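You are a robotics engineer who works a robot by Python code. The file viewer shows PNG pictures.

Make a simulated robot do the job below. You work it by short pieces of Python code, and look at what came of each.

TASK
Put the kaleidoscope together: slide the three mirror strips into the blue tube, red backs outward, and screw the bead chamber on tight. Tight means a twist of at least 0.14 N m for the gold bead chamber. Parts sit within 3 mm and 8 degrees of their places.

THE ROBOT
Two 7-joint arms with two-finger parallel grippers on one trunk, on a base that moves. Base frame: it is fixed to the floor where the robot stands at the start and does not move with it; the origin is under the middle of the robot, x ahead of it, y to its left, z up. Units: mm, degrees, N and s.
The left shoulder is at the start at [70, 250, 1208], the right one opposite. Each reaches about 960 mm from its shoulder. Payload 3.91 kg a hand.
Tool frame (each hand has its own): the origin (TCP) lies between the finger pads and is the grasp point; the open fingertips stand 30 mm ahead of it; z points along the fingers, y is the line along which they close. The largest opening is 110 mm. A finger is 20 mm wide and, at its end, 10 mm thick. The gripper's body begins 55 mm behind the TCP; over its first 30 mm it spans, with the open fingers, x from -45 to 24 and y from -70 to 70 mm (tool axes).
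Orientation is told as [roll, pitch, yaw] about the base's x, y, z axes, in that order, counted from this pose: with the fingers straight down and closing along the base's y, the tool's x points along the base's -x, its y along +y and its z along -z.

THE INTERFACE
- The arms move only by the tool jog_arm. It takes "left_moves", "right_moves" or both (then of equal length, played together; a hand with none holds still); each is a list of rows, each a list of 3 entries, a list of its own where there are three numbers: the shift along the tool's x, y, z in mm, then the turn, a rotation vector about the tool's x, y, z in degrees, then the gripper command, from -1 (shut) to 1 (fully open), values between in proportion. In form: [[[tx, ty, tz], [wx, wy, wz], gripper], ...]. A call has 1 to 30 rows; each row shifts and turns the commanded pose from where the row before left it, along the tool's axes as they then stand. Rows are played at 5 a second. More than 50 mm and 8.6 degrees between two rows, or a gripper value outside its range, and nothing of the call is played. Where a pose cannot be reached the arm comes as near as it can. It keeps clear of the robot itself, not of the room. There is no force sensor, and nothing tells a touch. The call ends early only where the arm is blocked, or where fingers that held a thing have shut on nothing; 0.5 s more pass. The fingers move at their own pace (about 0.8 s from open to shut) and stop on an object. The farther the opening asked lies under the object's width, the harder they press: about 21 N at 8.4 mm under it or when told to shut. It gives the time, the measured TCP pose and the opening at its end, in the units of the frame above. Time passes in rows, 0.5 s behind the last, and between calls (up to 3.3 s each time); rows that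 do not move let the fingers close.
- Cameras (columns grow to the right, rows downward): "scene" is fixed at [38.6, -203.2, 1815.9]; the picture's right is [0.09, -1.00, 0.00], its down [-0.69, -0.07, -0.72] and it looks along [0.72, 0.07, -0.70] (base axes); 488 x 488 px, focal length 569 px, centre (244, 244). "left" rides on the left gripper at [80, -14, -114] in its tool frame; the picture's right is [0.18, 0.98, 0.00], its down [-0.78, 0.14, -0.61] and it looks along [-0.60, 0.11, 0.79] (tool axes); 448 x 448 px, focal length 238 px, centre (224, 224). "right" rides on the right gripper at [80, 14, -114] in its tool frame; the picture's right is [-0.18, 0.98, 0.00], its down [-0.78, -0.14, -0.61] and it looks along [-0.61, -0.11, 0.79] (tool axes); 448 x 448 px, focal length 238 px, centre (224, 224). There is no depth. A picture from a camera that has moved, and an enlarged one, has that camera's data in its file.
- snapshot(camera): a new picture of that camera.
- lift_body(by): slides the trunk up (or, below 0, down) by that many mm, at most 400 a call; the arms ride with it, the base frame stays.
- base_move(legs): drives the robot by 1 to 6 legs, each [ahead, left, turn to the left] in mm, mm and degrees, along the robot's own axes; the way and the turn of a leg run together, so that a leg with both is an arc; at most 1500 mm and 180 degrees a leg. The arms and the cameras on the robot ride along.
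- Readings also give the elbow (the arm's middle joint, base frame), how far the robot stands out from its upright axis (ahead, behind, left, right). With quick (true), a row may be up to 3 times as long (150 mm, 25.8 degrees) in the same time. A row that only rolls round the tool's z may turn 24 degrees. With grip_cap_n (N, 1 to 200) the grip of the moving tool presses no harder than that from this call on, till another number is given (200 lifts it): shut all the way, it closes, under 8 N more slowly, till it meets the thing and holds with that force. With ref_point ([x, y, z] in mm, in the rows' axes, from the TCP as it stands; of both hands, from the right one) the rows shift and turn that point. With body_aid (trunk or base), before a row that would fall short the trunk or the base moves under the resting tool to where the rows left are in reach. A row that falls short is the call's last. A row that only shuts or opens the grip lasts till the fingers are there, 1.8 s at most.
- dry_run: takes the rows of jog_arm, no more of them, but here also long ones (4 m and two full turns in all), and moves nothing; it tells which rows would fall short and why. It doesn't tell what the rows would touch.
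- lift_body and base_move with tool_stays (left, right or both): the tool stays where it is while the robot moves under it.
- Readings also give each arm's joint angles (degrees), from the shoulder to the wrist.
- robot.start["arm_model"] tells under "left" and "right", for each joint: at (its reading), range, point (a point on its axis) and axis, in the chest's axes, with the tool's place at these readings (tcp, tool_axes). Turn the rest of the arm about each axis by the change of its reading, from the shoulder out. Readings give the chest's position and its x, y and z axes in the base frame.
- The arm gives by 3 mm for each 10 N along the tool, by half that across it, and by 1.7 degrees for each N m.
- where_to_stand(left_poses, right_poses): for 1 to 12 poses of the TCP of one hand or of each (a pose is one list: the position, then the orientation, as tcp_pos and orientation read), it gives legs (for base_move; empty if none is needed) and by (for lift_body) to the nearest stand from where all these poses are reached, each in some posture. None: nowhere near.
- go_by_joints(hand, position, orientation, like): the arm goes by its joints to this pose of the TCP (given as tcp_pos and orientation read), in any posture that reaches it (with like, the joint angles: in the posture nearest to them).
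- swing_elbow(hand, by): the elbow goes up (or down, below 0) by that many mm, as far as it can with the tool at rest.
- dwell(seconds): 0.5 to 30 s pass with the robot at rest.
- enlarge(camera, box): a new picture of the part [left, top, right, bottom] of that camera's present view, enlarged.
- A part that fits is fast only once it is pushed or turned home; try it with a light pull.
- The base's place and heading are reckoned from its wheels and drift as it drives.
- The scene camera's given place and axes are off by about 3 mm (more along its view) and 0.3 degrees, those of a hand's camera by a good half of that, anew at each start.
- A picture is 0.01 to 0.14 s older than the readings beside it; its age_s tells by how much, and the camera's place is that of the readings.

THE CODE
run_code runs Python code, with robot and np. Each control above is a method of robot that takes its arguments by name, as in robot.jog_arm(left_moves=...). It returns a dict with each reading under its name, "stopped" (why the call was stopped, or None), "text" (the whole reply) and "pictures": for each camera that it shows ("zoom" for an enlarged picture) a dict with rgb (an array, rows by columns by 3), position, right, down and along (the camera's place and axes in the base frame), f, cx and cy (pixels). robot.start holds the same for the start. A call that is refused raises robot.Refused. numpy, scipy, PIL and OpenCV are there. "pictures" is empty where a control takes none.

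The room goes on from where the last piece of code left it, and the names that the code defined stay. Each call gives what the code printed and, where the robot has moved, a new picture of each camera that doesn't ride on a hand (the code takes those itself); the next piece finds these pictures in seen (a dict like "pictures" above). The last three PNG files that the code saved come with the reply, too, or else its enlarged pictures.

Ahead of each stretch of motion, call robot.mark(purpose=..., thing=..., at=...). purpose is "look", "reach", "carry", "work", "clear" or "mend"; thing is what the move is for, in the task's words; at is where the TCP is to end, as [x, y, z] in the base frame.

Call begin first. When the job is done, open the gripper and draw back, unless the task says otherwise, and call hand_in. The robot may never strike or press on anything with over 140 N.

Request:
begin()

```text
The code runs in /workdir/runs/start0.
time: 0.0
left_tcp_pos: [490.4, 105.0, 1202.4]
left_orientation: [0.1, 0.0, 0.0]
left_grip_width: 110.2
left_joint angles: [99.9, 33.6, -72.3, 111.0, -73.7, 107.9, -98.7]
left_elbow: [407.5, 452.6, 1272.2]
right_tcp_pos: [425.2, -392.7, 1250.8]
right_orientation: [0.0, 0.1, -0.1]
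right_grip_width: 110.4
right_joint angles: [-2.1, 124.1, 21.5, 116.6, 127.9, -89.3, 33.8]
right_elbow: [98.4, -579.4, 1439.2]
trunk travel left (down, up): [-643.0, 297.0]
robot x, y, heading: [0.3, -0.6, -0.1]
stands out: [535.0, 290.0, 525.0, 673.0]
chest position: [8.4, -6.9, 1209.3]
chest axes: [[1.0, 0.0, -0.008], [0.0, 1.0, 0.0058], [0.008, -0.0058, 1.0]]
at 0 s; pictures: scene
```

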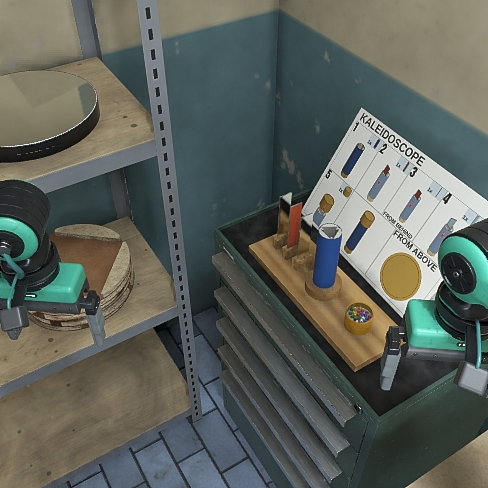

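```python
from PIL import Image
import json
def sv(p,name,scale=1):
    im=Image.fromarray(np.asarray(p['rgb']).astype('uint8'))
    if scale!=1: im=im.resize((int(im.width*scale),int(im.height*scale)),Image.LANCZOS)
    im.save(name)
print(robot.start.keys())
print(robot.start['text'])
print(robot.start['arm_model'])
r=robot.enlarge(camera='scene',box=[290,100,488,298]); sv(r['pictures']['zoom'],'a.png',2)
print({k:v for k,v in r['pictures']['zoom'].items() if k!='rgb'}, r['pictures']['zoom']['rgb'].shape)
r=robot.enlarge(camera='scene',box=[240,180,400,340]); sv(r['pictures']['zoom'],'b.png',2)
r=robot.enlarge(camera='scene',box=[265,185,345,265]); sv(r['pictures']['zoom'],'c.png',2)
```

```text
dict_keys(['stopped', 'text', 'time', 'left_tcp_pos', 'left_orientation', 'left_grip_width', 'left_joint angles', 'left_elbow', 'right_tcp_pos', 'right_orientation', 'right_grip_width', 'right_joint angles', 'right_elbow', 'trunk travel left (down, up)', 'robot x, y, heading', 'stands out', 'chest position', 'chest axes', 'pictures', 'arm_model'])
time: 0.0
left_tcp_pos: [490.4, 105.0, 1202.4]
left_orientation: [0.1, 0.0, 0.0]
left_grip_width: 110.2
left_joint angles: [99.9, 33.6, -72.3, 111.0, -73.7, 107.9, -98.7]
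left_elbow: [407.5, 452.6, 1272.2]
right_tcp_pos: [425.2, -392.7, 1250.8]
right_orientation: [0.0, 0.1, -0.1]
right_grip_width: 110.4
right_joint angles: [-2.1, 124.1, 21.5, 116.6, 127.9, -89.3, 33.8]
right_elbow: [98.4, -579.4, 1439.2]
trunk travel left (down, up): [-643.0, 297.0]
robot x, y, heading: [0.3, -0.6, -0.1]
stands out: [535.0, 290.0, 525.0, 673.0]
chest position: [8.4, -6.9, 1209.3]
chest axes: [[1.0, 0.0, -0.008], [0.0, 1.0, 0.0058], [0.008, -0.0058, 1.0]]
{'left': {'at': [99.89, 33.59, -72.33, 111.01, -73.67, 107.91, -98.68], 'range': [[-66.0, 170.0], [-23.0, 147.0], [-147.0, 147.0], [2.0, 144.0], [-164.0, 164.0], [-115.0, 115.0], [-172.0, 172.0]], 'point': [[60.3, 181.4, -0.9], [60.3, 257.0, -1.4], [158.7, 323.5, 16.2], [397.4, 462.8, 65.2], [432.5, 356.4, 108.5], [467.6, 120.6, 188.8], [468.4, 120.0, 133.8]], 'axis': [[0.0, -1.0, 0.0058], [-0.1796, 0.0057, 0.9837], [-0.8195, -0.554, -0.1464], [0.3363, -0.2582, -0.9057], [-0.1393, 0.9375, -0.319], [0.9884, 0.1515, 0.0135], [-0.0152, 0.01, 0.9998]], 'slides': [False, False, False, False, False, False, False], 'tcp': [470.5, 118.7, -1.2], 'tool_axes': [[-0.9999, -0.0006, -0.0152], [-0.0004, 1.0, -0.01], [0.0152, -0.01, -0.9998]]}, 'right': {'at': [-2.1, 124.06, 21.53, 116.65, 127.89, -89.27, 33.79], 'range': [[-66.0, 170.0], [-23.0, 147.0], [-147.0, 147.0], [2.0, 144.0], [-164.0, 164.0], [-115.0, 115.0], [-172.0, 172.0]], 'point': [[60.3, -167.4, 1.1], [60.3, -243.0, 1.5], [62.2, -342.0, 69.3], [85.5, -568.9, 232.9], [192.7, -516.1, 244.7], [401.9, -376.4, 243.1], [402.8, -377.0, 188.1]], 'axis': [[0.0, -1.0, 0.0058], [-0.9996, 0.0002, 0.0287], [0.016, -0.8252, 0.5647], [-0.3448, 0.5256, 0.7778], [0.8317, 0.5552, -0.0065], [0.5552, -0.8315, 0.0184], [0.0154, -0.0118, -0.9998]], 'slides': [False, False, False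, False, False, False, False], 'tcp': [404.8, -378.6, 53.1], 'tool_axes': [[-0.9999, 0.0009, -0.0154], [0.001, 0.9999, -0.0118], [0.0154, -0.0118, -0.9998]]}}
{'position': array([  38.6, -203.2, 1815.9]), 'right': array([ 0.0939, -0.9956,  0.    ]), 'down': array([-0.6925, -0.0653, -0.7185]), 'along': array([ 0.7153,  0.0675, -0.6956]), 'f': 1402.7, 'cx': -113.4, 'cy': 354.9, 'age_s': 0.046} (488, 488, 3)
at 0 s; pictures: a.png, b.png, c.png
```

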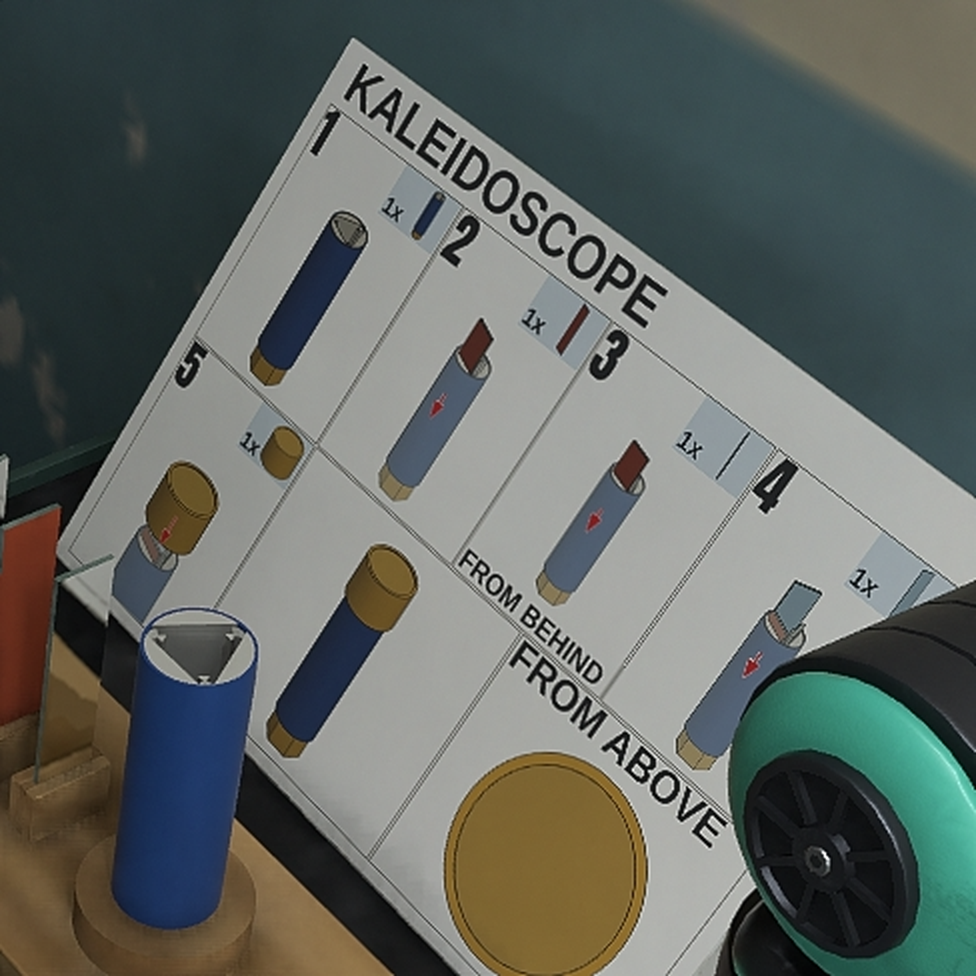

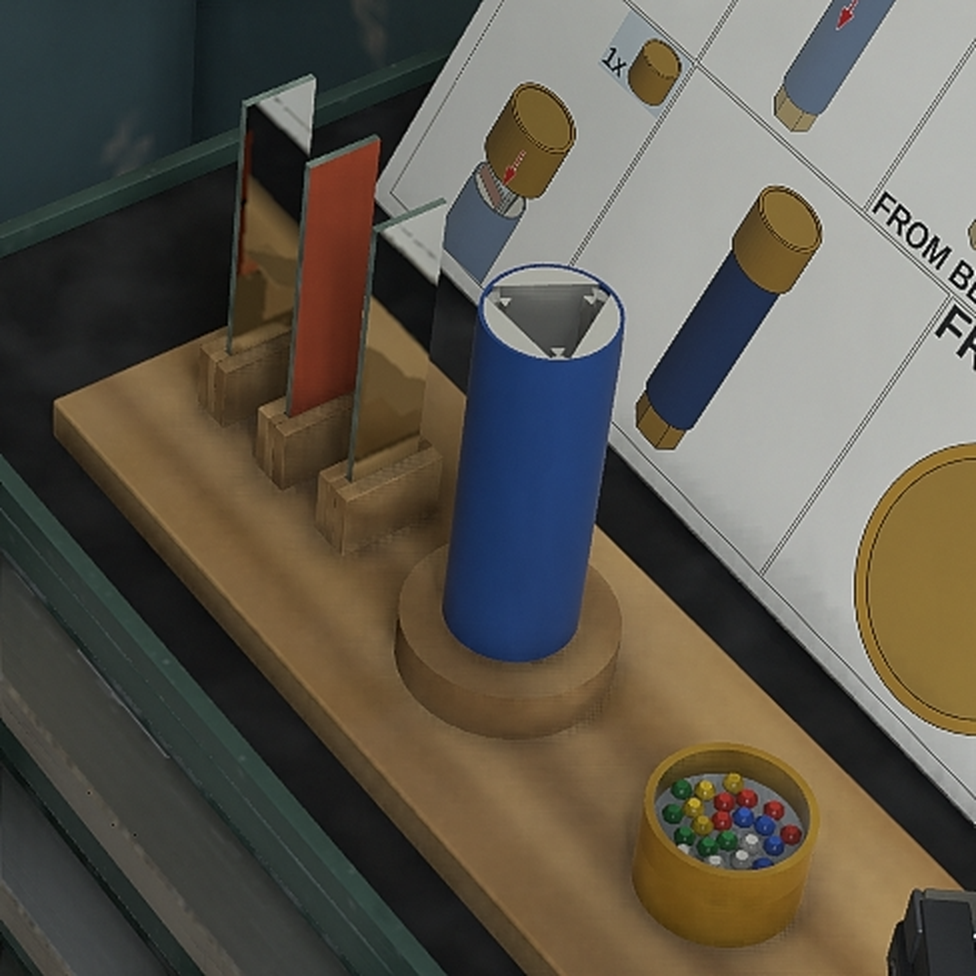

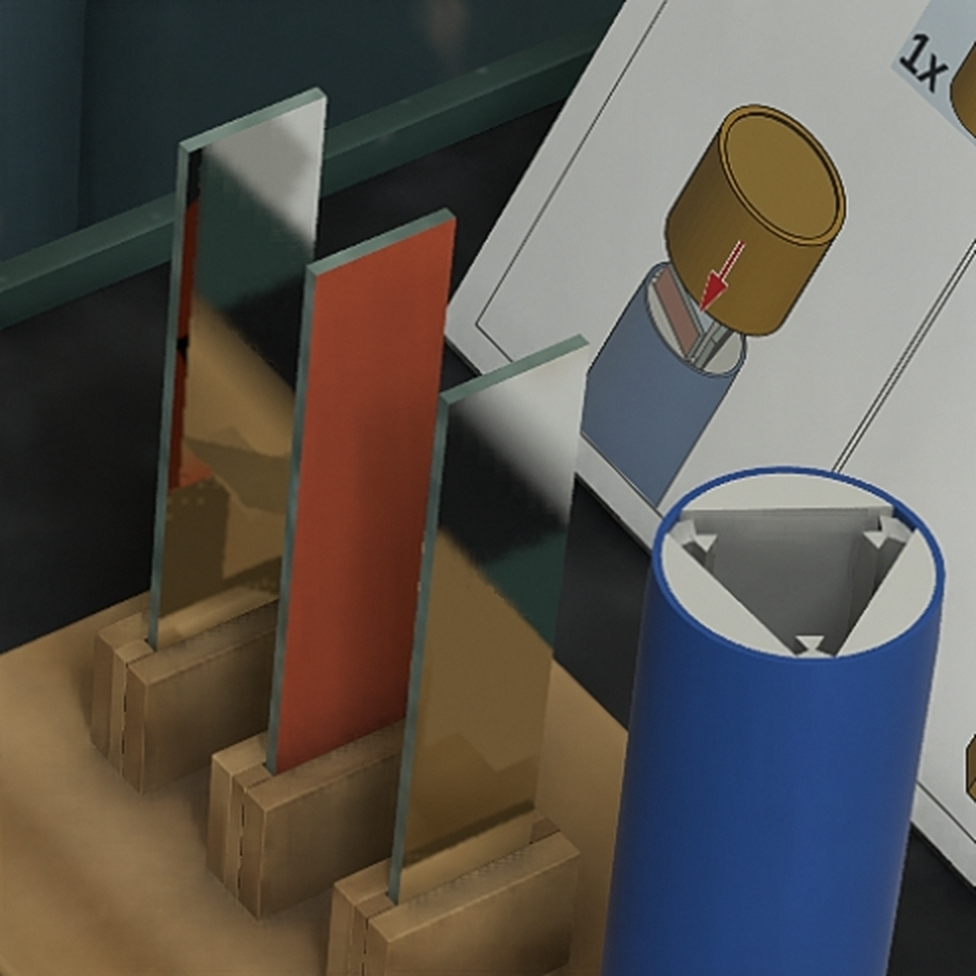

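```python
Z={}
r=robot.enlarge(camera='scene',box=[312,215,348,251]); Z['tube']=r['pictures']['zoom']; sv(Z['tube'],'a.png',2)
r=robot.snapshot(camera='right'); Z['r0']=r['pictures']['right']; sv(Z['r0'],'b.png',2)
r=robot.snapshot(camera='left'); Z['l0']=r['pictures']['left']; sv(Z['l0'],'c.png',2)
for k in Z: print({a:v for a,v in Z[k].items() if a!='rgb'})
```

```text
{'position': array([  38.6, -203.2, 1815.9]), 'right': array([ 0.0939, -0.9956,  0.    ]), 'down': array([-0.6925, -0.0653, -0.7185]), 'along': array([ 0.7153,  0.0675, -0.6956]), 'f': 7715.1, 'cx': -921.8, 'cy': 393.1, 'age_s': 0.046}
{'position': array([ 344.1, -379.5, 1364.3]), 'right': array([1.787e-01, 9.839e-01, 5.000e-04]), 'down': array([ 0.7762, -0.1412,  0.6145]), 'along': array([ 0.6046, -0.1095, -0.7889]), 'f': 237.7, 'cx': 224.0, 'cy': 224.0, 'age_s': 0.04}
{'position': array([ 410.5,   90.6, 1315.4]), 'right': array([-1.777e-01,  9.841e-01,  9.000e-04]), 'down': array([0.7764, 0.1396, 0.6145]), 'along': array([ 0.6046,  0.1098, -0.7889]), 'f': 237.7, 'cx': 224.0, 'cy': 224.0, 'age_s': 0.041}
at 0 s; pictures: a.png, b.png, c.png
```

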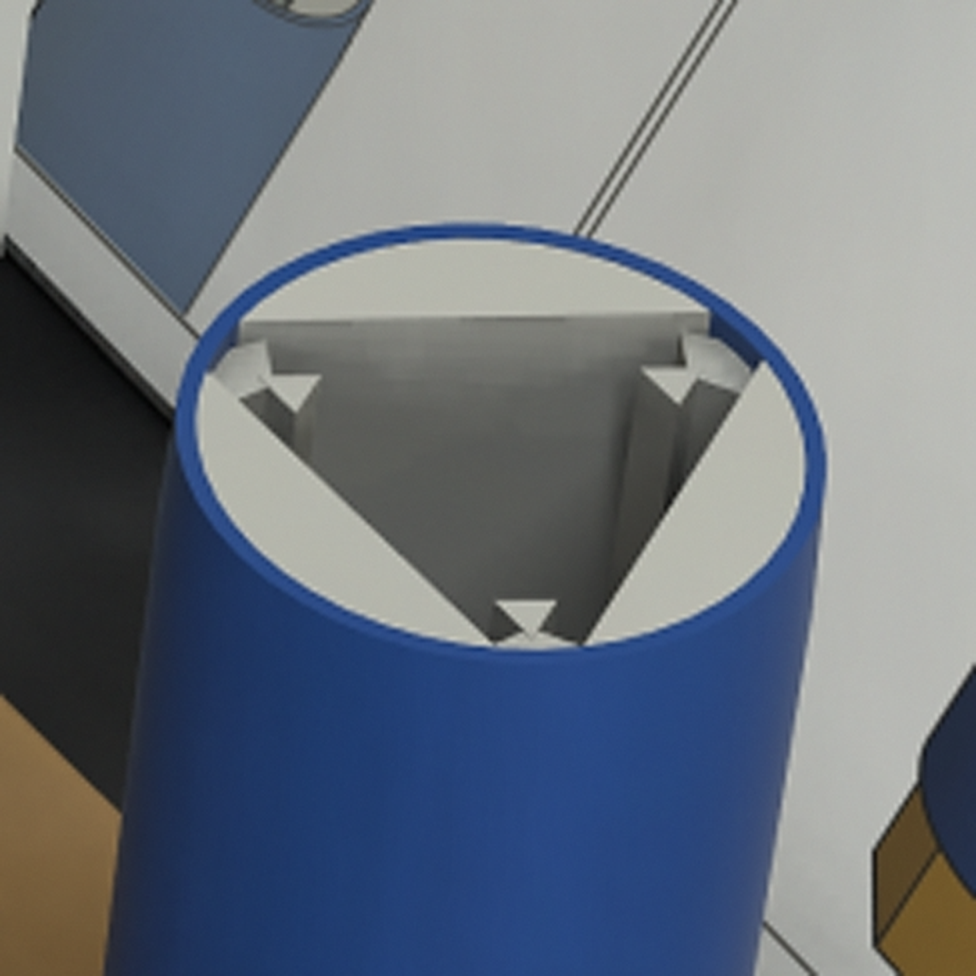

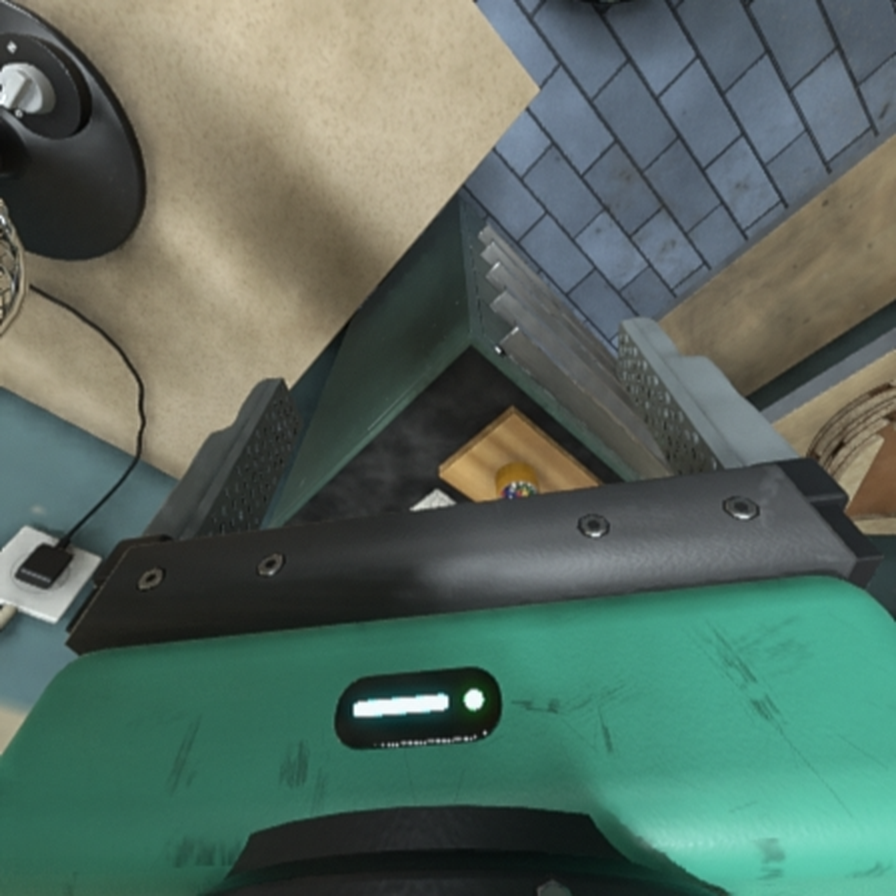

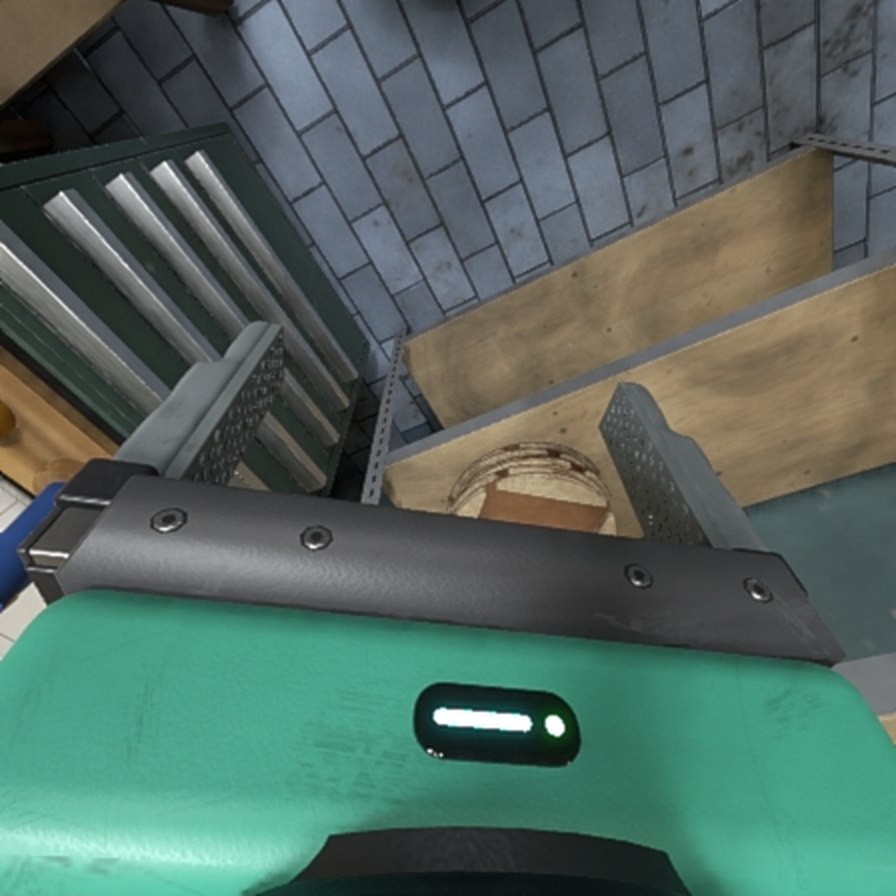

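```python
r=robot.enlarge(camera='right',box=[205,160,305,260]); Z['r0z']=r['pictures']['zoom']; sv(Z['r0z'],'a.png',2)
r=robot.enlarge(camera='scene',box=[320,285,420,385]); Z['s1']=r['pictures']['zoom']; sv(Z['s1'],'b.png',2)
r=robot.enlarge(camera='left',box=[0,170,140,310]); Z['l0z']=r['pictures']['zoom']; sv(Z['l0z'],'c.png',2)
for k in ['r0z','s1','l0z']: print({a:v for a,v in Z[k].items() if a!='rgb'},Z[k]['rgb'].shape)
```

```text
{'position': array([ 344.1, -379.5, 1364.3]), 'right': array([1.787e-01, 9.839e-01, 5.000e-04]), 'down': array([ 0.7762, -0.1412,  0.6145]), 'along': array([ 0.6046, -0.1095, -0.7889]), 'f': 1064.7, 'cx': 85.1, 'cy': 286.7, 'age_s': 0.04} (448, 448, 3)
{'position': array([  38.6, -203.2, 1815.9]), 'right': array([ 0.0939, -0.9956,  0.    ]), 'down': array([-0.6925, -0.0653, -0.7185]), 'along': array([ 0.7153,  0.0675, -0.6956]), 'f': 2777.4, 'cx': -370.9, 'cy': -200.1, 'age_s': 0.046} (488, 488, 3)
{'position': array([ 410.5,   90.6, 1315.4]), 'right': array([-1.777e-01,  9.841e-01,  9.000e-04]), 'down': array([0.7764, 0.1396, 0.6145]), 'along': array([ 0.6046,  0.1098, -0.7889]), 'f': 760.5, 'cx': 716.8, 'cy': 172.8, 'age_s': 0.041} (448, 448, 3)
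at 0 s; pictures: a.png, b.png, c.png
```

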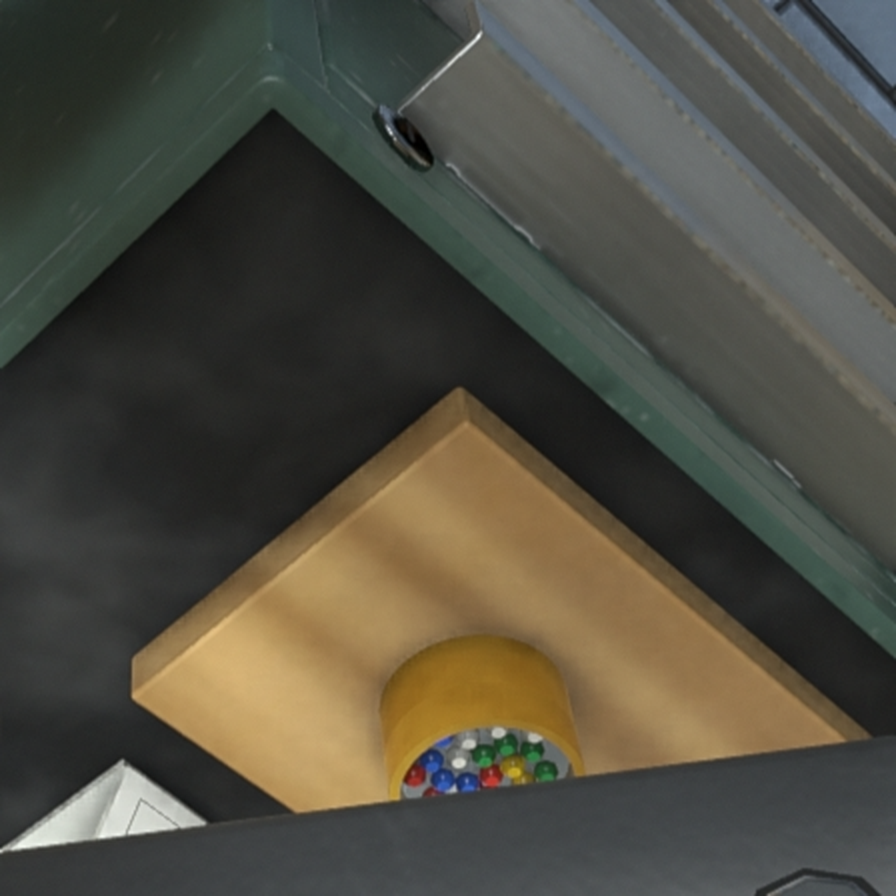

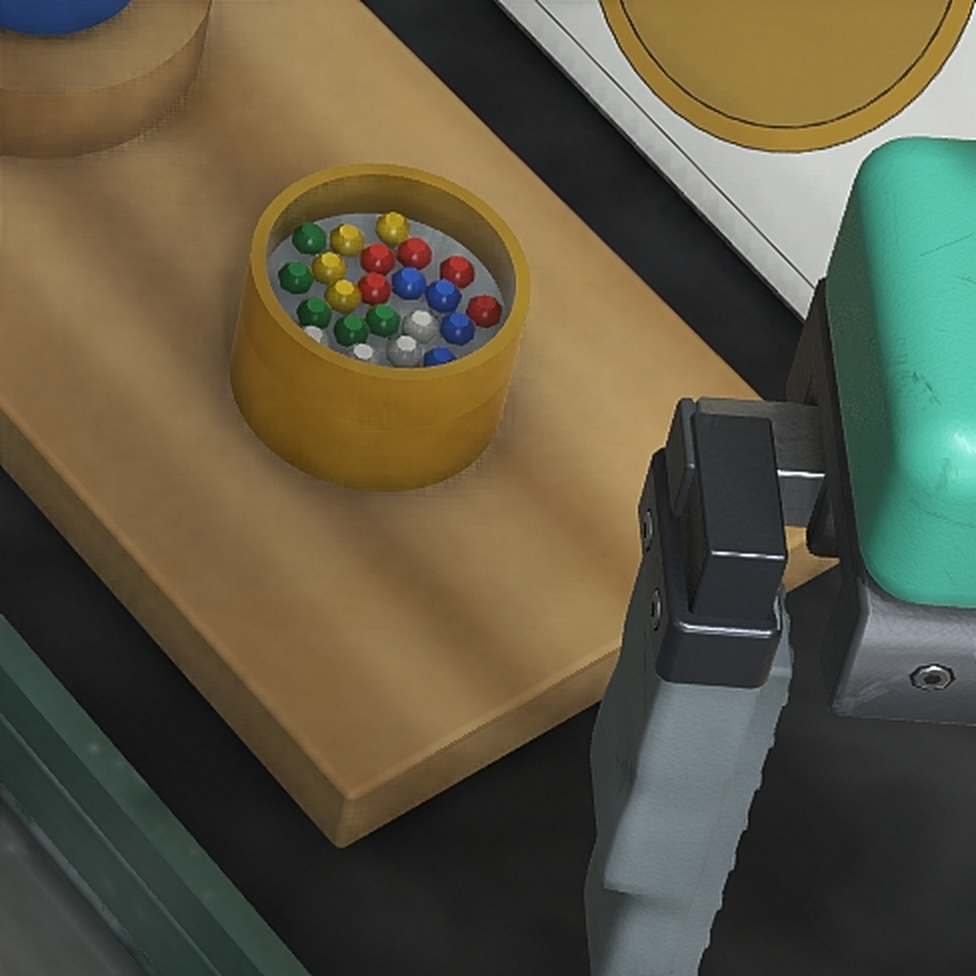

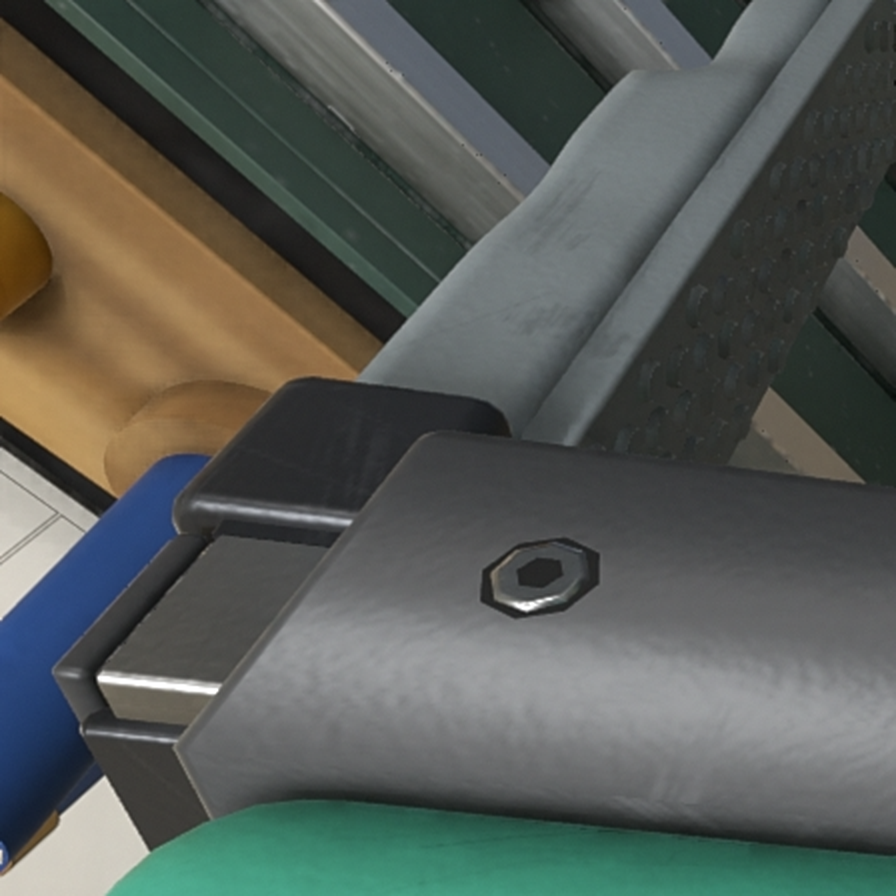

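```python
np.set_printoptions(precision=2,suppress=True,linewidth=160)
def ray(p,u,v,s=2):
    u=u/s; v=v/s
    d=np.array(p['along'])+np.array(p['right'])*(u-p['cx'])/p['f']+np.array(p['down'])*(v-p['cy'])/p['f']
    return np.array(p['position'],float),d/np.linalg.norm(d)
def tri(rays):
    A=np.zeros((3,3));b=np.zeros(3)
    for o,d in rays:
        M=np.eye(3)-np.outer(d,d);A+=M;b+=M@o
    x=np.linalg.solve(A,b)
    return x,[float(round(np.linalg.norm(np.cross(x-o,d)),2)) for o,d in rays]
def atz(r,z):
    o,d=r; return o+d*(z-o[2])/d[2]
def proj(p,X,s=2):
    X=np.asarray(X,float)-np.array(p['position'])
    zz=X@np.array(p['along'])
    return np.stack([(X@np.array(p['right'])/zz*p['f']+p['cx'])*s,(X@np.array(p['down'])/zz*p['f']+p['cy'])*s],-1)
for n,a,b in [('corner top',(345,797),(467,421)),('corner bot',(341,848),(460,387)),('red',(484,311),(414,775)),('green',(295,276),(546,771)),('yel',(343,294),(514,767))]:
    print(n,tri([ray(Z['s1'],*a),ray(Z['r0z'],*b)]))
# front edge of board in left cam
o,d1=ray(Z['l0z'],0,45);o,d2=ray(Z['l0z'],355,372)
n=np.cross(d1,d2)
for p,uv in [(Z['s1'],(345,797)),(Z['s1'],(0,408)),(Z['r0z'],(467,421)),(Z['r0z'],(845,738))]:
    o2,d=ray(p,*uv); t=((o-o2)@n)/(d@n); print(o2+t*d)
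```

```text
corner top (array([ 676.29, -357.75,  885.11]), [1.6, 1.6])
corner bot (array([ 671.12, -358.1 ,  875.55]), [1.37, 1.37])
red (array([ 781.09, -386.77,  909.78]), [1.99, 1.99])
green (array([ 787.47, -348.46,  908.79]), [2.02, 2.02])
yel (array([ 781.18, -357.7 ,  911.82]), [1.95, 1.95])
[ 708.93 -365.34  840.43]
[ 792.   -293.25  854.58]
[ 696.59 -356.32  852.84]
[ 825.65 -251.72  869.39]
at 0 s; pictures: none, as the robot has not moved
```

```python
S0=robot.start['pictures']['scene']
print('shelf foot', atz(ray(S0,197,418,1),0), atz(ray(Z['l0'],402,335),0))
print('shelf foot2', atz(ray(Z['l0'],795,143),0))
print('cab foot', atz(ray(Z['l0'],228,123),0), atz(ray(Z['r0'],463,187),0), atz(ray(Z['l0'],370,345),0))
print('cab top corner',tri([ray(S0,378,419,1),ray(Z['r0z'],272,78)]))
for z in (850,870,890):
    print(z,'cab', atz(ray(S0,378,419,1),z),atz(ray(S0,213,232,1),z))
print('beige corner',atz(ray(Z['r0'],540,90),0),atz(ray(Z['r0'],540,90),700))
r=robot.enlarge(camera='scene',box=[240,180,400,340]); Z['s2']=r['pictures']['zoom']
r=robot.enlarge(camera='scene',box=[265,185,345,265]); Z['s3']=r['pictures']['zoom']
zb=875
print('board',atz(ray(Z['s1'],345,797),zb),atz(ray(Z['s2'],54,402),zb),atz(ray(Z['r0z'],467,421),zb),atz(ray(Z['r0z'],133,697),zb))
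r=robot.enlarge(camera='scene',box=[244,244,488,488]); sv(r['pictures']['zoom'],'a.png',2)
r=robot.enlarge(camera='left',box=[0,0,224,224]); sv(r['pictures']['zoom'],'b.png',2)
r=robot.enlarge(camera='right',box=[180,0,404,224]); sv(r['pictures']['zoom'],'c.png',2)
```

```text
shelf foot [1022.29   54.24    0.  ] [1025.61   64.43    0.  ]
shelf foot2 [384.67 912.16   0.  ]
cab foot [ 580.24 -389.1     0.  ] [ 567.11 -380.63    0.  ] [1074.55  -26.24    0.  ]
cab top corner (array([ 567.52, -393.55,  887.66]), [2.26, 2.26])
850 cab [ 591.31 -400.27  850.  ] [1067.44  -28.45  850.  ]
870 cab [ 579.86 -396.19  870.  ] [1046.13  -32.06  870.  ]
890 cab [ 568.42 -392.11  890.  ] [1024.83  -35.68  890.  ]
beige corner [ 403.69 -175.4     0.  ] [ 373.12 -280.12  700.  ]
board [ 685.17 -359.6   875.  ] [1000.78 -123.95  875.  ] [ 681.32 -357.32  875.  ] [ 764.08 -467.12  875.  ]
at 0 s; pictures: a.png, b.png, c.png
```

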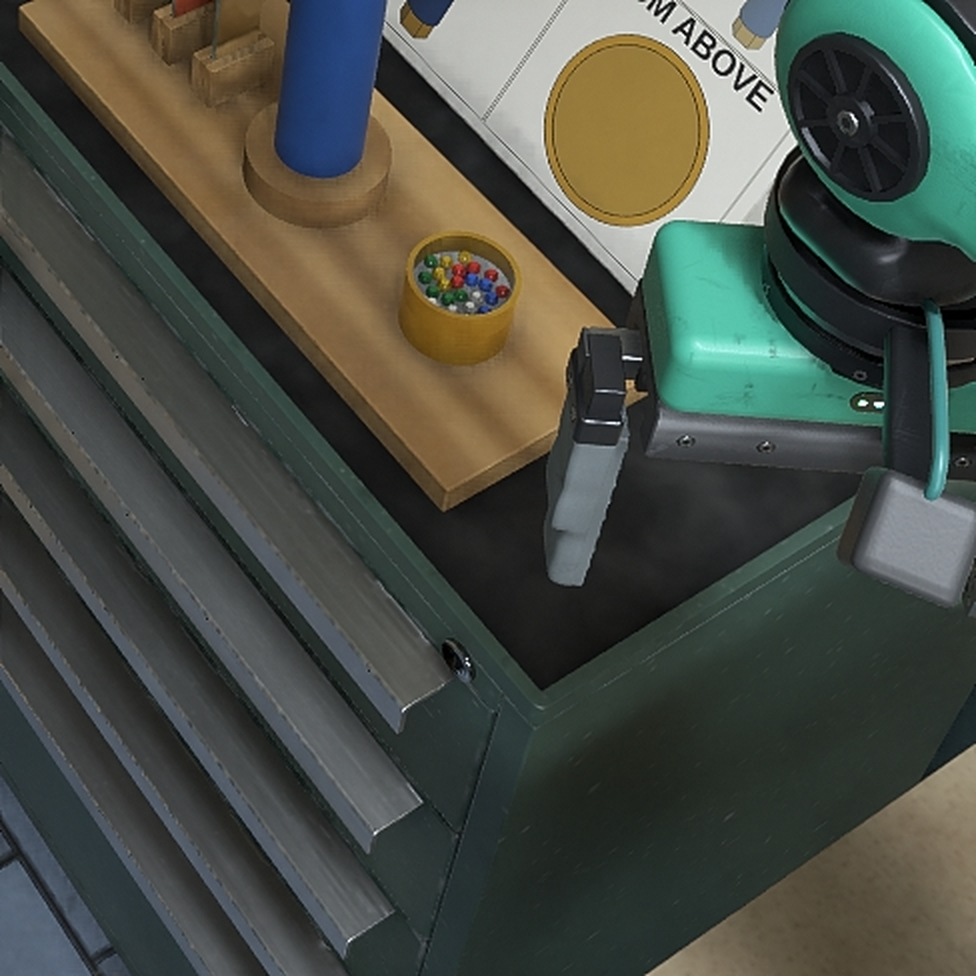

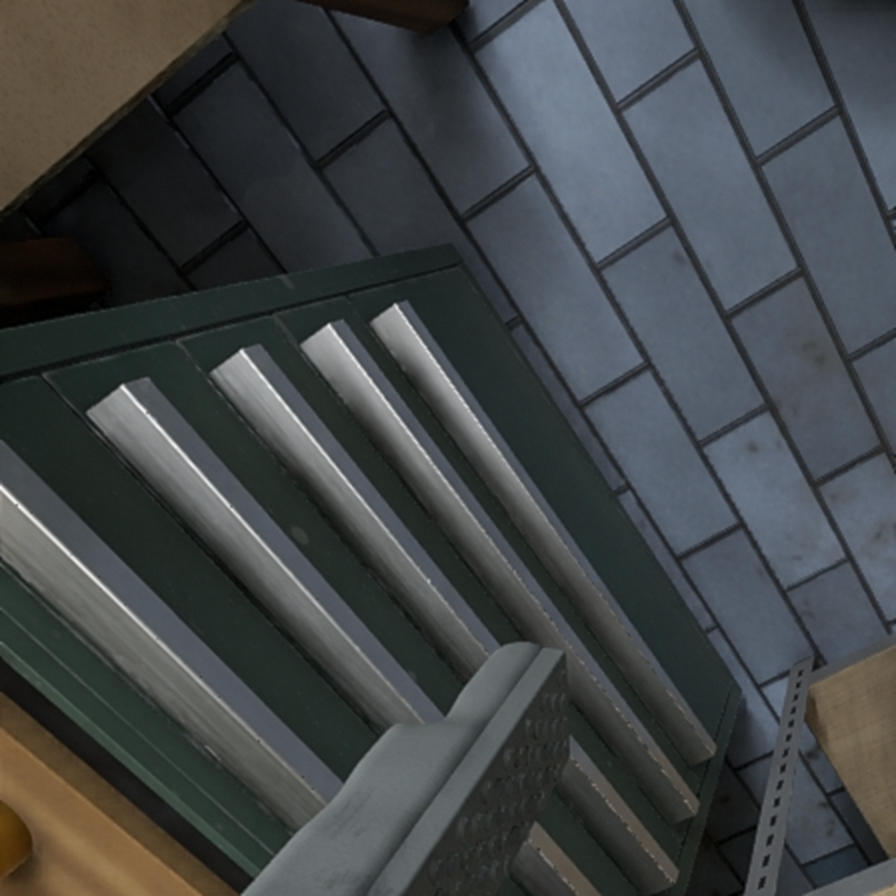

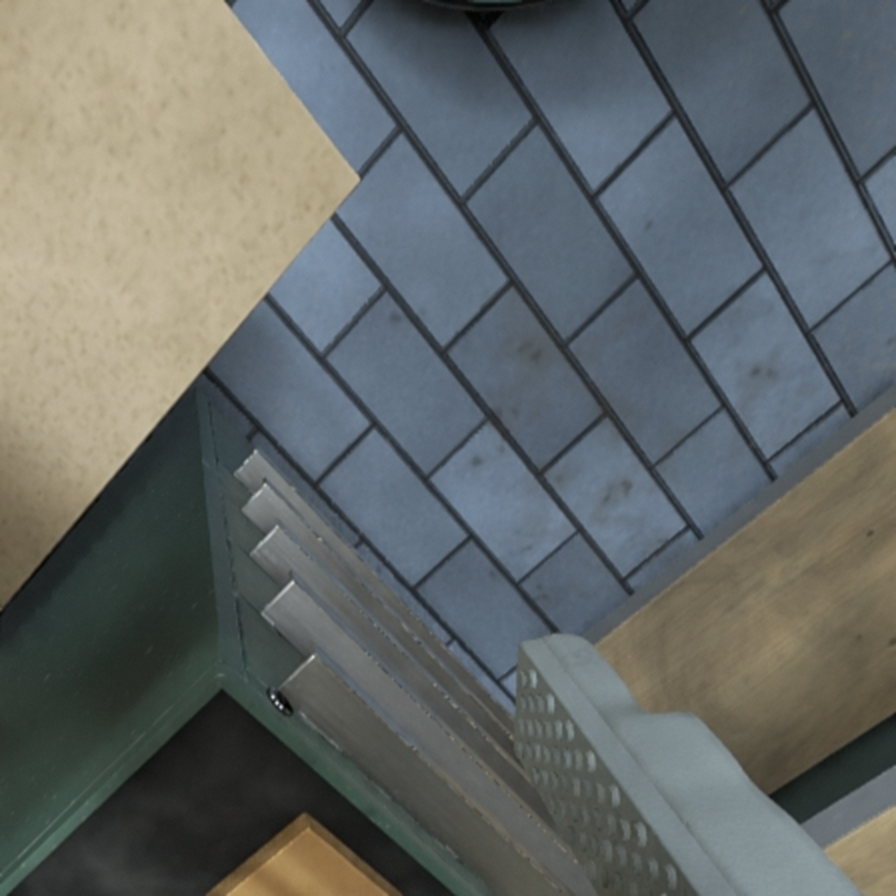

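```python
from scipy.optimize import least_squares
from scipy.spatial.transform import Rotation as Rot
zb=868
U=np.array([np.cos(np.radians(36.7)),np.sin(np.radians(36.7)),0]);N=np.array([U[1],-U[0],0])
def vert(rtop,xy):
    o,d=rtop; t=((np.array(xy[:2])-o[:2])@d[:2])/(d[:2]@d[:2]); return o+t*d
# holder block near corner bottoms & tops (s3 / s2)
for nm,b,t,sb,st,st2 in [('A',(143,793),(149,684),(153,650),(184,148),(322,93)),('B',(259,919),(267,811),(272,773),(312,270),(450,213))]:
    B=atz(ray(Z['s3'],*b),zb);T=vert(ray(Z['s3'],*t),B);SB=atz(ray(Z['s3'],*sb),T[2]);ST=vert(ray(Z['s3'],*st),SB);ST2=atz(ray(Z['s3'],*st2),ST[2])
    print(nm,B,T,SB,ST,ST2,np.linalg.norm(ST2-ST))
SB=atz(ray(Z['s3'],394,903),T[2]);ST=vert(ray(Z['s3'],445,400),SB);print('C',SB,ST,atz(ray(Z['s3'],585,339),ST[2]))
# socket
B=atz(ray(Z['s2'],512,740),zb);T=vert(ray(Z['s2'],515,698),B);print(B,T)
c=(atz(ray(Z['s2'],398,615),T[2])+atz(ray(Z['s2'],622,622),T[2]))/2;print(c)
TT=vert(ray(Z['tube'],500,443),c);print(TT)
for uv in [(175,430),(826,458),(243,320),(708,313),(207,370),(494,643),(582,642),(763,360)]: print(uv,atz(ray(Z['tube'],*uv),TT[2])-TT)
print('sheet bottom',atz(ray(S0,301,213,1),850)@np.c_[U,N], 'top corner')
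for z in (1050,1100,1150): print(z,atz(ray(S0,361,108,1),z)@np.c_[U,N])
print(TT@np.c_[U,N],ST@np.c_[U,N])
```

```text
A [1000.28 -190.3   868.  ] [1000.28 -190.27  897.31] [1009.79 -190.54  897.31] [1009.8  -191.02 1021.71] [1027.82 -215.17 1021.71] 30.134636054266654
B [ 968.22 -214.11  868.  ] [ 968.22 -214.12  897.02] [ 978.49 -214.65  897.02] [ 978.48 -215.12 1021.42] [ 996.43 -239.01 1021.42] 29.879837448467864
C [ 946.24 -238.5   897.02] [ 946.22 -239.22 1021.24] [ 964.61 -263.19 1021.24]
[ 851.72 -300.59  868.  ] [ 851.85 -299.46  890.46]
[ 889.45 -297.9   890.46]
[ 889.53 -297.16 1039.61]
(175, 430) [-0.84 23.95  0.  ]
(826, 458) [  0.62 -23.98   0.  ]
(243, 320) [11.79 18.9   0.  ]
(708, 313) [ 15.83 -15.68   0.  ]
(207, 370) [ 5.99 21.59  0.  ]
(494, 643) [-21.66   0.75   0.  ]
(582, 642) [-20.95  -5.65   0.  ]
(763, 360) [ 10.98 -19.63   0.  ]
sheet bottom [783.75 890.22] top corner
1050 [ 858.32 1114.89]
1100 [ 796.38 1054.25]
1150 [734.44 993.61]
[535.61 769.87] [615.69 757.29]
at 0 s; pictures: none, as the robot has not moved
```

```python
R0=np.diag([-1.,1,-1])
def Rof(o): return Rot.from_euler('xyz',o,degrees=True).as_matrix()@R0
def Oof(R): return Rot.from_matrix(R@R0.T).as_euler('xyz',degrees=True)
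poses=[[1019,-203,1035,0,0,-53],[1019,-203,1230,0,0,-53],[955,-251,1035,0,0,-53],[890,-297,1230,0,0,-85],[890,-297,1230,0,0,35],[890,-297,1060,0,0,-25],[800,-375,900,0,0,0],[890,-297,1060,0,0,60],[890,-297,1060,0,0,-120]]
print(robot.where_to_stand(right_poses=poses)['text'])
AM=robot.start['arm_model']['right']
def fk(q,am=AM):
    R=np.eye(3);t=np.zeros(3);pts=[]
    for i in range(7):
        a=np.array(am['axis'][i]);a=a/np.linalg.norm(a);p=np.array(am['point'][i])
        pts.append(R@p+t)
        Ri=Rot.from_rotvec(a*np.radians(q[i]-am['at'][i])).as_matrix()
        t=R@(p-Ri@p)+t;R=R@Ri
    return R@np.array(am['tcp'])+t,R@np.array(am['tool_axes']).T,pts
rng=np.array(AM['range'])
def ik(p,R,q0,w=0.02):
    def f(q):
        pp,RR,_=fk(q)
        return np.r_[pp-p,np.degrees(Rot.from_matrix(RR@R.T).as_rotvec())*5,w*(q-q0)]
    s=least_squares(f,np.clip(q0,rng[:,0]+.1,rng[:,1]-.1),bounds=(rng[:,0],rng[:,1]))
    return s.x,np.linalg.norm(s.fun[:6])
def test(ub,nb,h,lift):
    b=U*ub+N*nb;Rb=Rot.from_euler('z',h,degrees=True).as_matrix();c=b+Rb@np.array([8.4,-6.9,1209+lift])
    print('base',b,h,lift)
    q=np.array(AM['at'])
    for P in poses:
        q,e=ik(Rb.T@(np.array(P[:3])-c),Rb.T@Rof(P[3:]),q)
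        print(P,q.round(0),round(e,1),(Rb@fk(q)[2][3]+c).round(0))
test(200,80,20,0);test(200,80,20,120)
```

```text
legs: [[375.0, 0.0, 0.0]]
by: 0.0
base [208.17  55.38   0.  ] 20 0
[1019, -203, 1035, 0, 0, -53] [-56. 140.  19.  68. 137. -64.  72.] 0.0 [ 694. -300. 1374.]
[1019, -203, 1230, 0, 0, -53] [-43. 144.  20.  57. 140. -85.  68.] 0.0 [ 659. -289. 1439.]
[955, -251, 1035, 0, 0, -53] [-44. 132.  12.  83. 130. -60.  76.] 0.0 [ 646. -363. 1397.]
[890, -297, 1230, 0, 0, -85] [-15. 138.  -4.  86. 139. -76. 100.] 0.0 [ 536. -377. 1494.]
[890, -297, 1230, 0, 0, 35] [-16. 124.  13.  86. 124. -87. -11.] 0.0 [ 546. -435. 1428.]
[890, -297, 1060, 0, 0, -25] [-26. 127.  -1.  95. 126. -61.  48.] 0.0 [ 582. -413. 1421.]
[800, -375, 900, 0, 0, 0] [-24. 115. -20. 104. 109. -43.  26.] 0.0 [ 559. -471. 1355.]
[890, -297, 1060, 0, 0, 60] [-27. 121.   5.  95. 119. -66. -33.] 0.0 [ 578. -437. 1392.]
[890, -297, 1060, 0, 0, -120] [-31. 147. -18.  95. 157. -47. 122.] 0.0 [ 607. -301. 1489.]
base [208.17  55.38   0.  ] 20 120
[1019, -203, 1035, 0, 0, -53] [-66. 147.   8.  66. 153. -49.  64.] 2.3 [ 728. -250. 1453.]
[1019, -203, 1230, 0, 0, -53] [-48. 147.   8.  66. 150. -67.  65.] 0.0 [ 677. -268. 1546.]
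[955, -251, 1035, 0, 0, -53] [-57. 140.   3.  81. 145. -43.  67.] 0.0 [ 697. -304. 1485.]
[890, -297, 1230, 0, 0, -85] [-25. 147. -17.  93. 155. -54.  89.] 0.0 [ 582. -310. 1625.]
[890, -297, 1230, 0, 0, 35] [-21. 129.  -2.  93. 129. -66. -13.] 0.0 [ 566. -409. 1561.]
[890, -297, 1060, 0, 0, -25] [-44. 138. -10.  94. 145. -37.  36.] 0.0 [ 655. -332. 1534.]
[800, -375, 900, 0, 0, 0] [-59. 125. -10.  95. 128. -20.  16.] 0.0 [ 661. -398. 1433.]
[890, -297, 1060, 0, 0, 60] [-43. 126.   1.  94. 123. -47. -35.] 0.0 [ 631. -399. 1495.]
[890, -297, 1060, 0, 0, -120] [-46. 146. -17.  94. 164. -33. 117.] 0.0 [ 670. -281. 1548.]
at 0 s; pictures: scene
```

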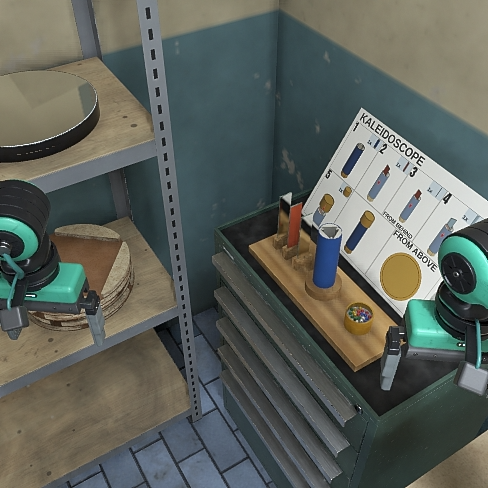

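```python
o,d1=ray(Z['l0'],0,205,4);o,d2=ray(Z['l0'],245,0,4);n=np.cross(d1,d2)
o2,d=ray(Z['r0'],540,90);t=((o-o2)@n)/(d@n);tc=o2+t*d;print('table corner',tc)
print('leg',atz(ray(Z['l0'],450,20,4),0))
print('base edge',atz(ray(Z['r0'],600,5),150))
b=U*180+N*90;print(b,np.linalg.norm((tc-b)[:2]))
Rb=Rot.from_euler('z',22,degrees=True).as_matrix()
for p in ([407.5,452.6,1272],[490,105,1202],[535,175,1290],[425,-393,1251]): q=Rb@np.array(p)+b;print(q,q@U,q@N)
for nm,box in [('sT',[290,190,372,272]),('sS',[262,186,344,268]),('sB',[290,245,372,327]),('sC',[318,278,400,360])]:
    Z[nm]=robot.enlarge(camera='scene',box=box)['pictures']['zoom']
r=robot.enlarge(camera='scene',box=[300,185,345,230]); sv(r['pictures']['zoom'],'a.png',2)
r=robot.enlarge(camera='scene',box=[415,208,465,258]); sv(r['pictures']['zoom'],'b.png',2)
r=robot.enlarge(camera='scene',box=[330,200,390,260]); sv(r['pictures']['zoom'],'c.png',2)
```

```text
table corner [ 379.5  -258.23  553.71]
leg [ 383.94 -375.63    0.  ]
base edge [289.19 -79.21 150.  ]
[198.11  35.41   0.  ] 345.15741308497866
[ 406.39  607.71 1272.  ] 689.0124549752529 -244.37902248805355
[ 613.09  316.32 1202.  ] 680.6057830415841 112.77827880508765
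[ 628.59  398.08 1290.  ] 741.8958880374352 56.48864361709262
[ 739.38 -169.76 1251.  ] 491.3619227079191 577.9833532894621
at 0 s; pictures: a.png, b.png, c.png
```

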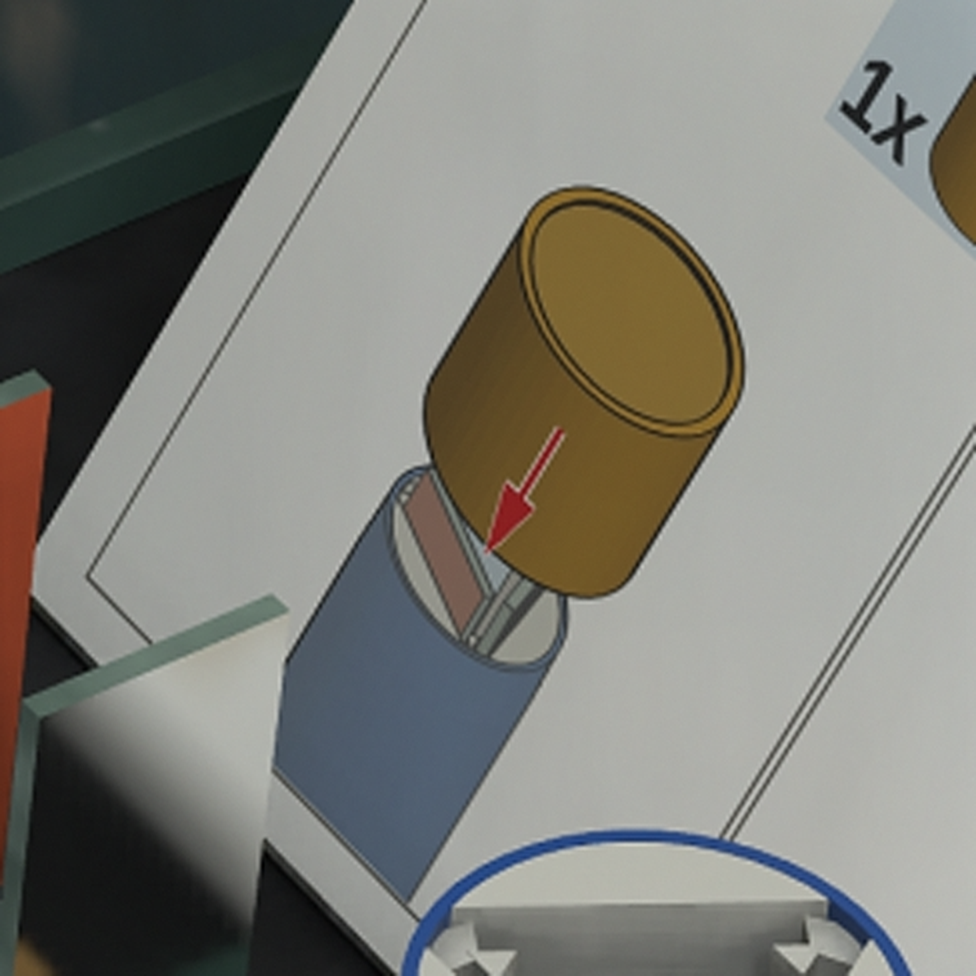

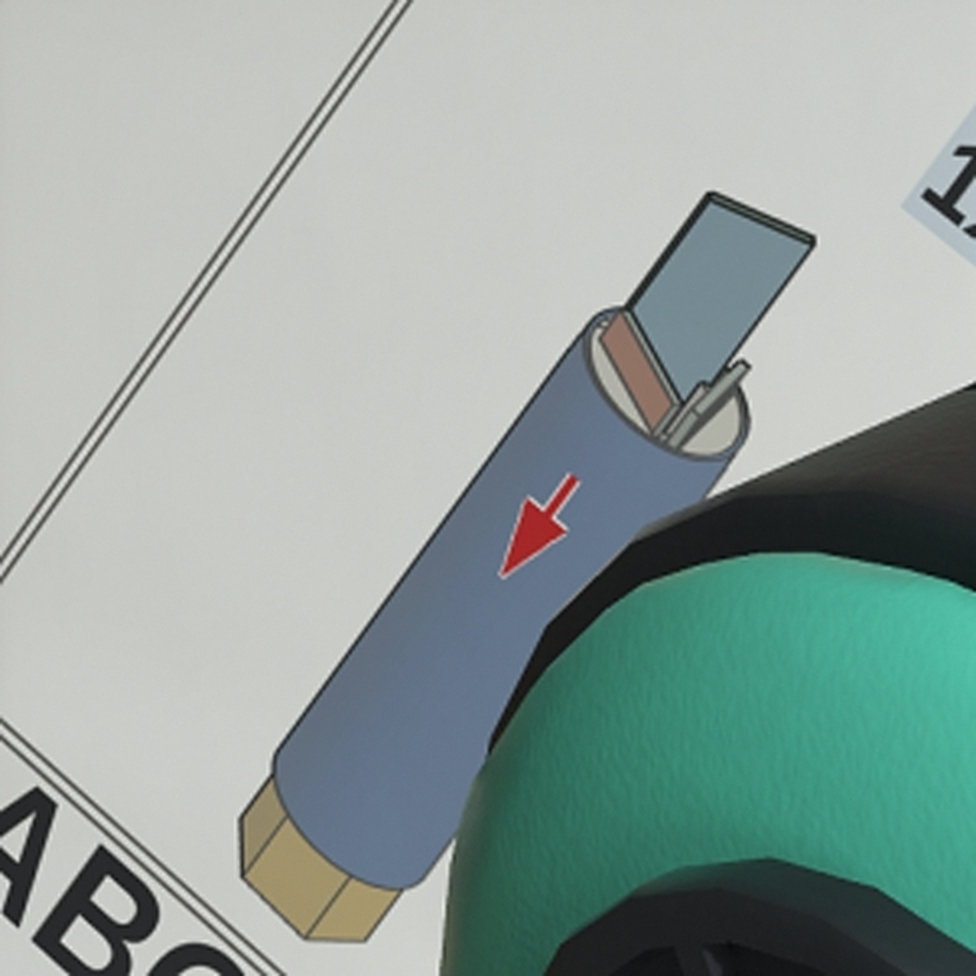

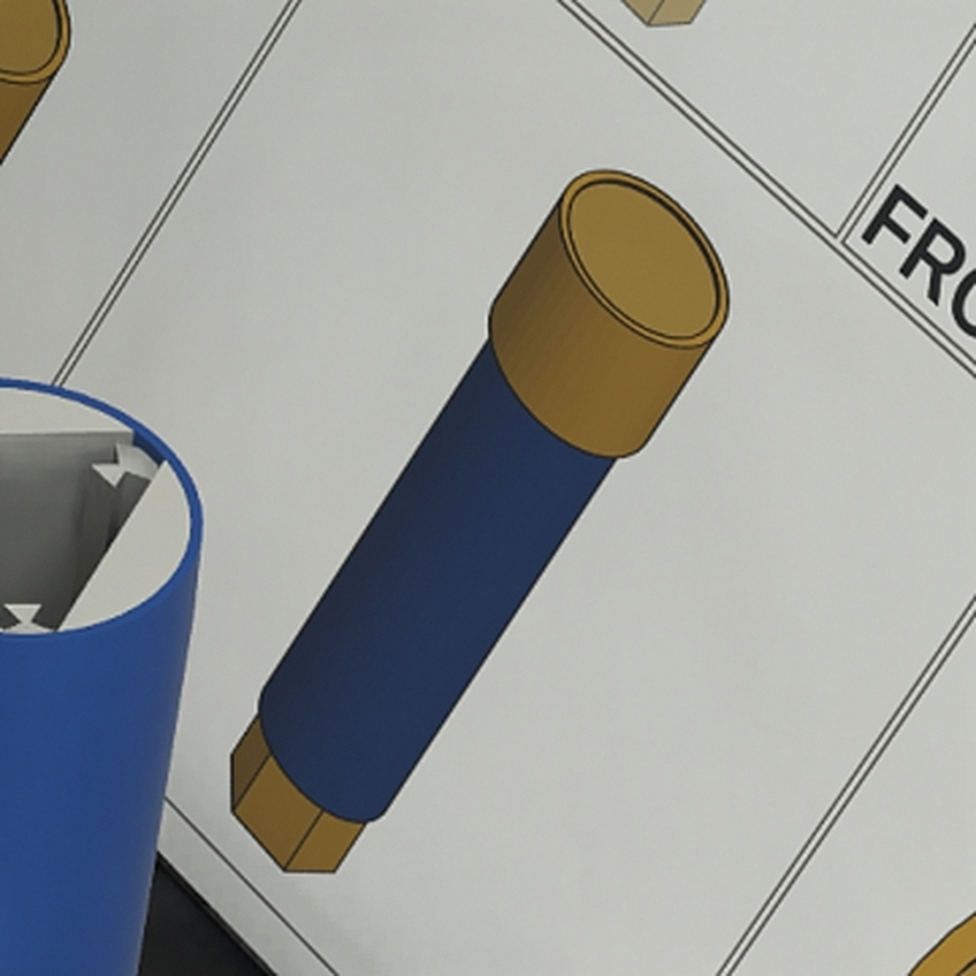

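```python
robot.mark(purpose='reach',thing='mirror strip',at=[736,-155,1251])
r=robot.base_move(legs=[[202,12,22]]);print(r['text'])
ST8=r
p=robot.snapshot(camera='right')['pictures']['right'];Z['r1']=p;sv(p,'a.png',2)
print({a:v for a,v in robot.snapshot(camera='scene')['pictures']['scene'].items() if a!='rgb'})
```

```text
time: 2.4
left_tcp_pos: [602.7, 336.1, 1201.7]
left_orientation: [0.2, 0.0, 22.9]
left_grip_width: 110.2
left_joint angles: [99.8, 32.4, -72.8, 109.7, -74.1, 108.0, -99.0]
left_elbow: [399.2, 624.5, 1269.8]
right_tcp_pos: [736.1, -146.9, 1249.9]
right_orientation: [-0.1, 0.0, 22.7]
right_grip_width: 110.4
right_joint angles: [-3.0, 123.7, 21.1, 115.7, 127.4, -89.2, 32.8]
right_elbow: [509.9, -443.3, 1435.1]
trunk travel left (down, up): [-643.0, 297.0]
robot x, y, heading: [191.8, 50.5, 22.7]
stands out: [534.0, 290.0, 523.0, 668.0]
chest position: [195.9, 52.1, 1208.1]
chest axes: [[0.922, 0.3871, -0.0027], [-0.3871, 0.922, 0.001], [0.0029, 0.0001, 1.0]]
{'position': array([  38.6, -203.2, 1815.9]), 'right': array([ 0.09, -1.  ,  0.  ]), 'down': array([-0.69, -0.07, -0.72]), 'along': array([ 0.72,  0.07, -0.7 ]), 'f': 569.1, 'cx': 244.0, 'cy': 244.0, 'age_s': 0.026}
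at 2 s; pictures: scene, a.png
```

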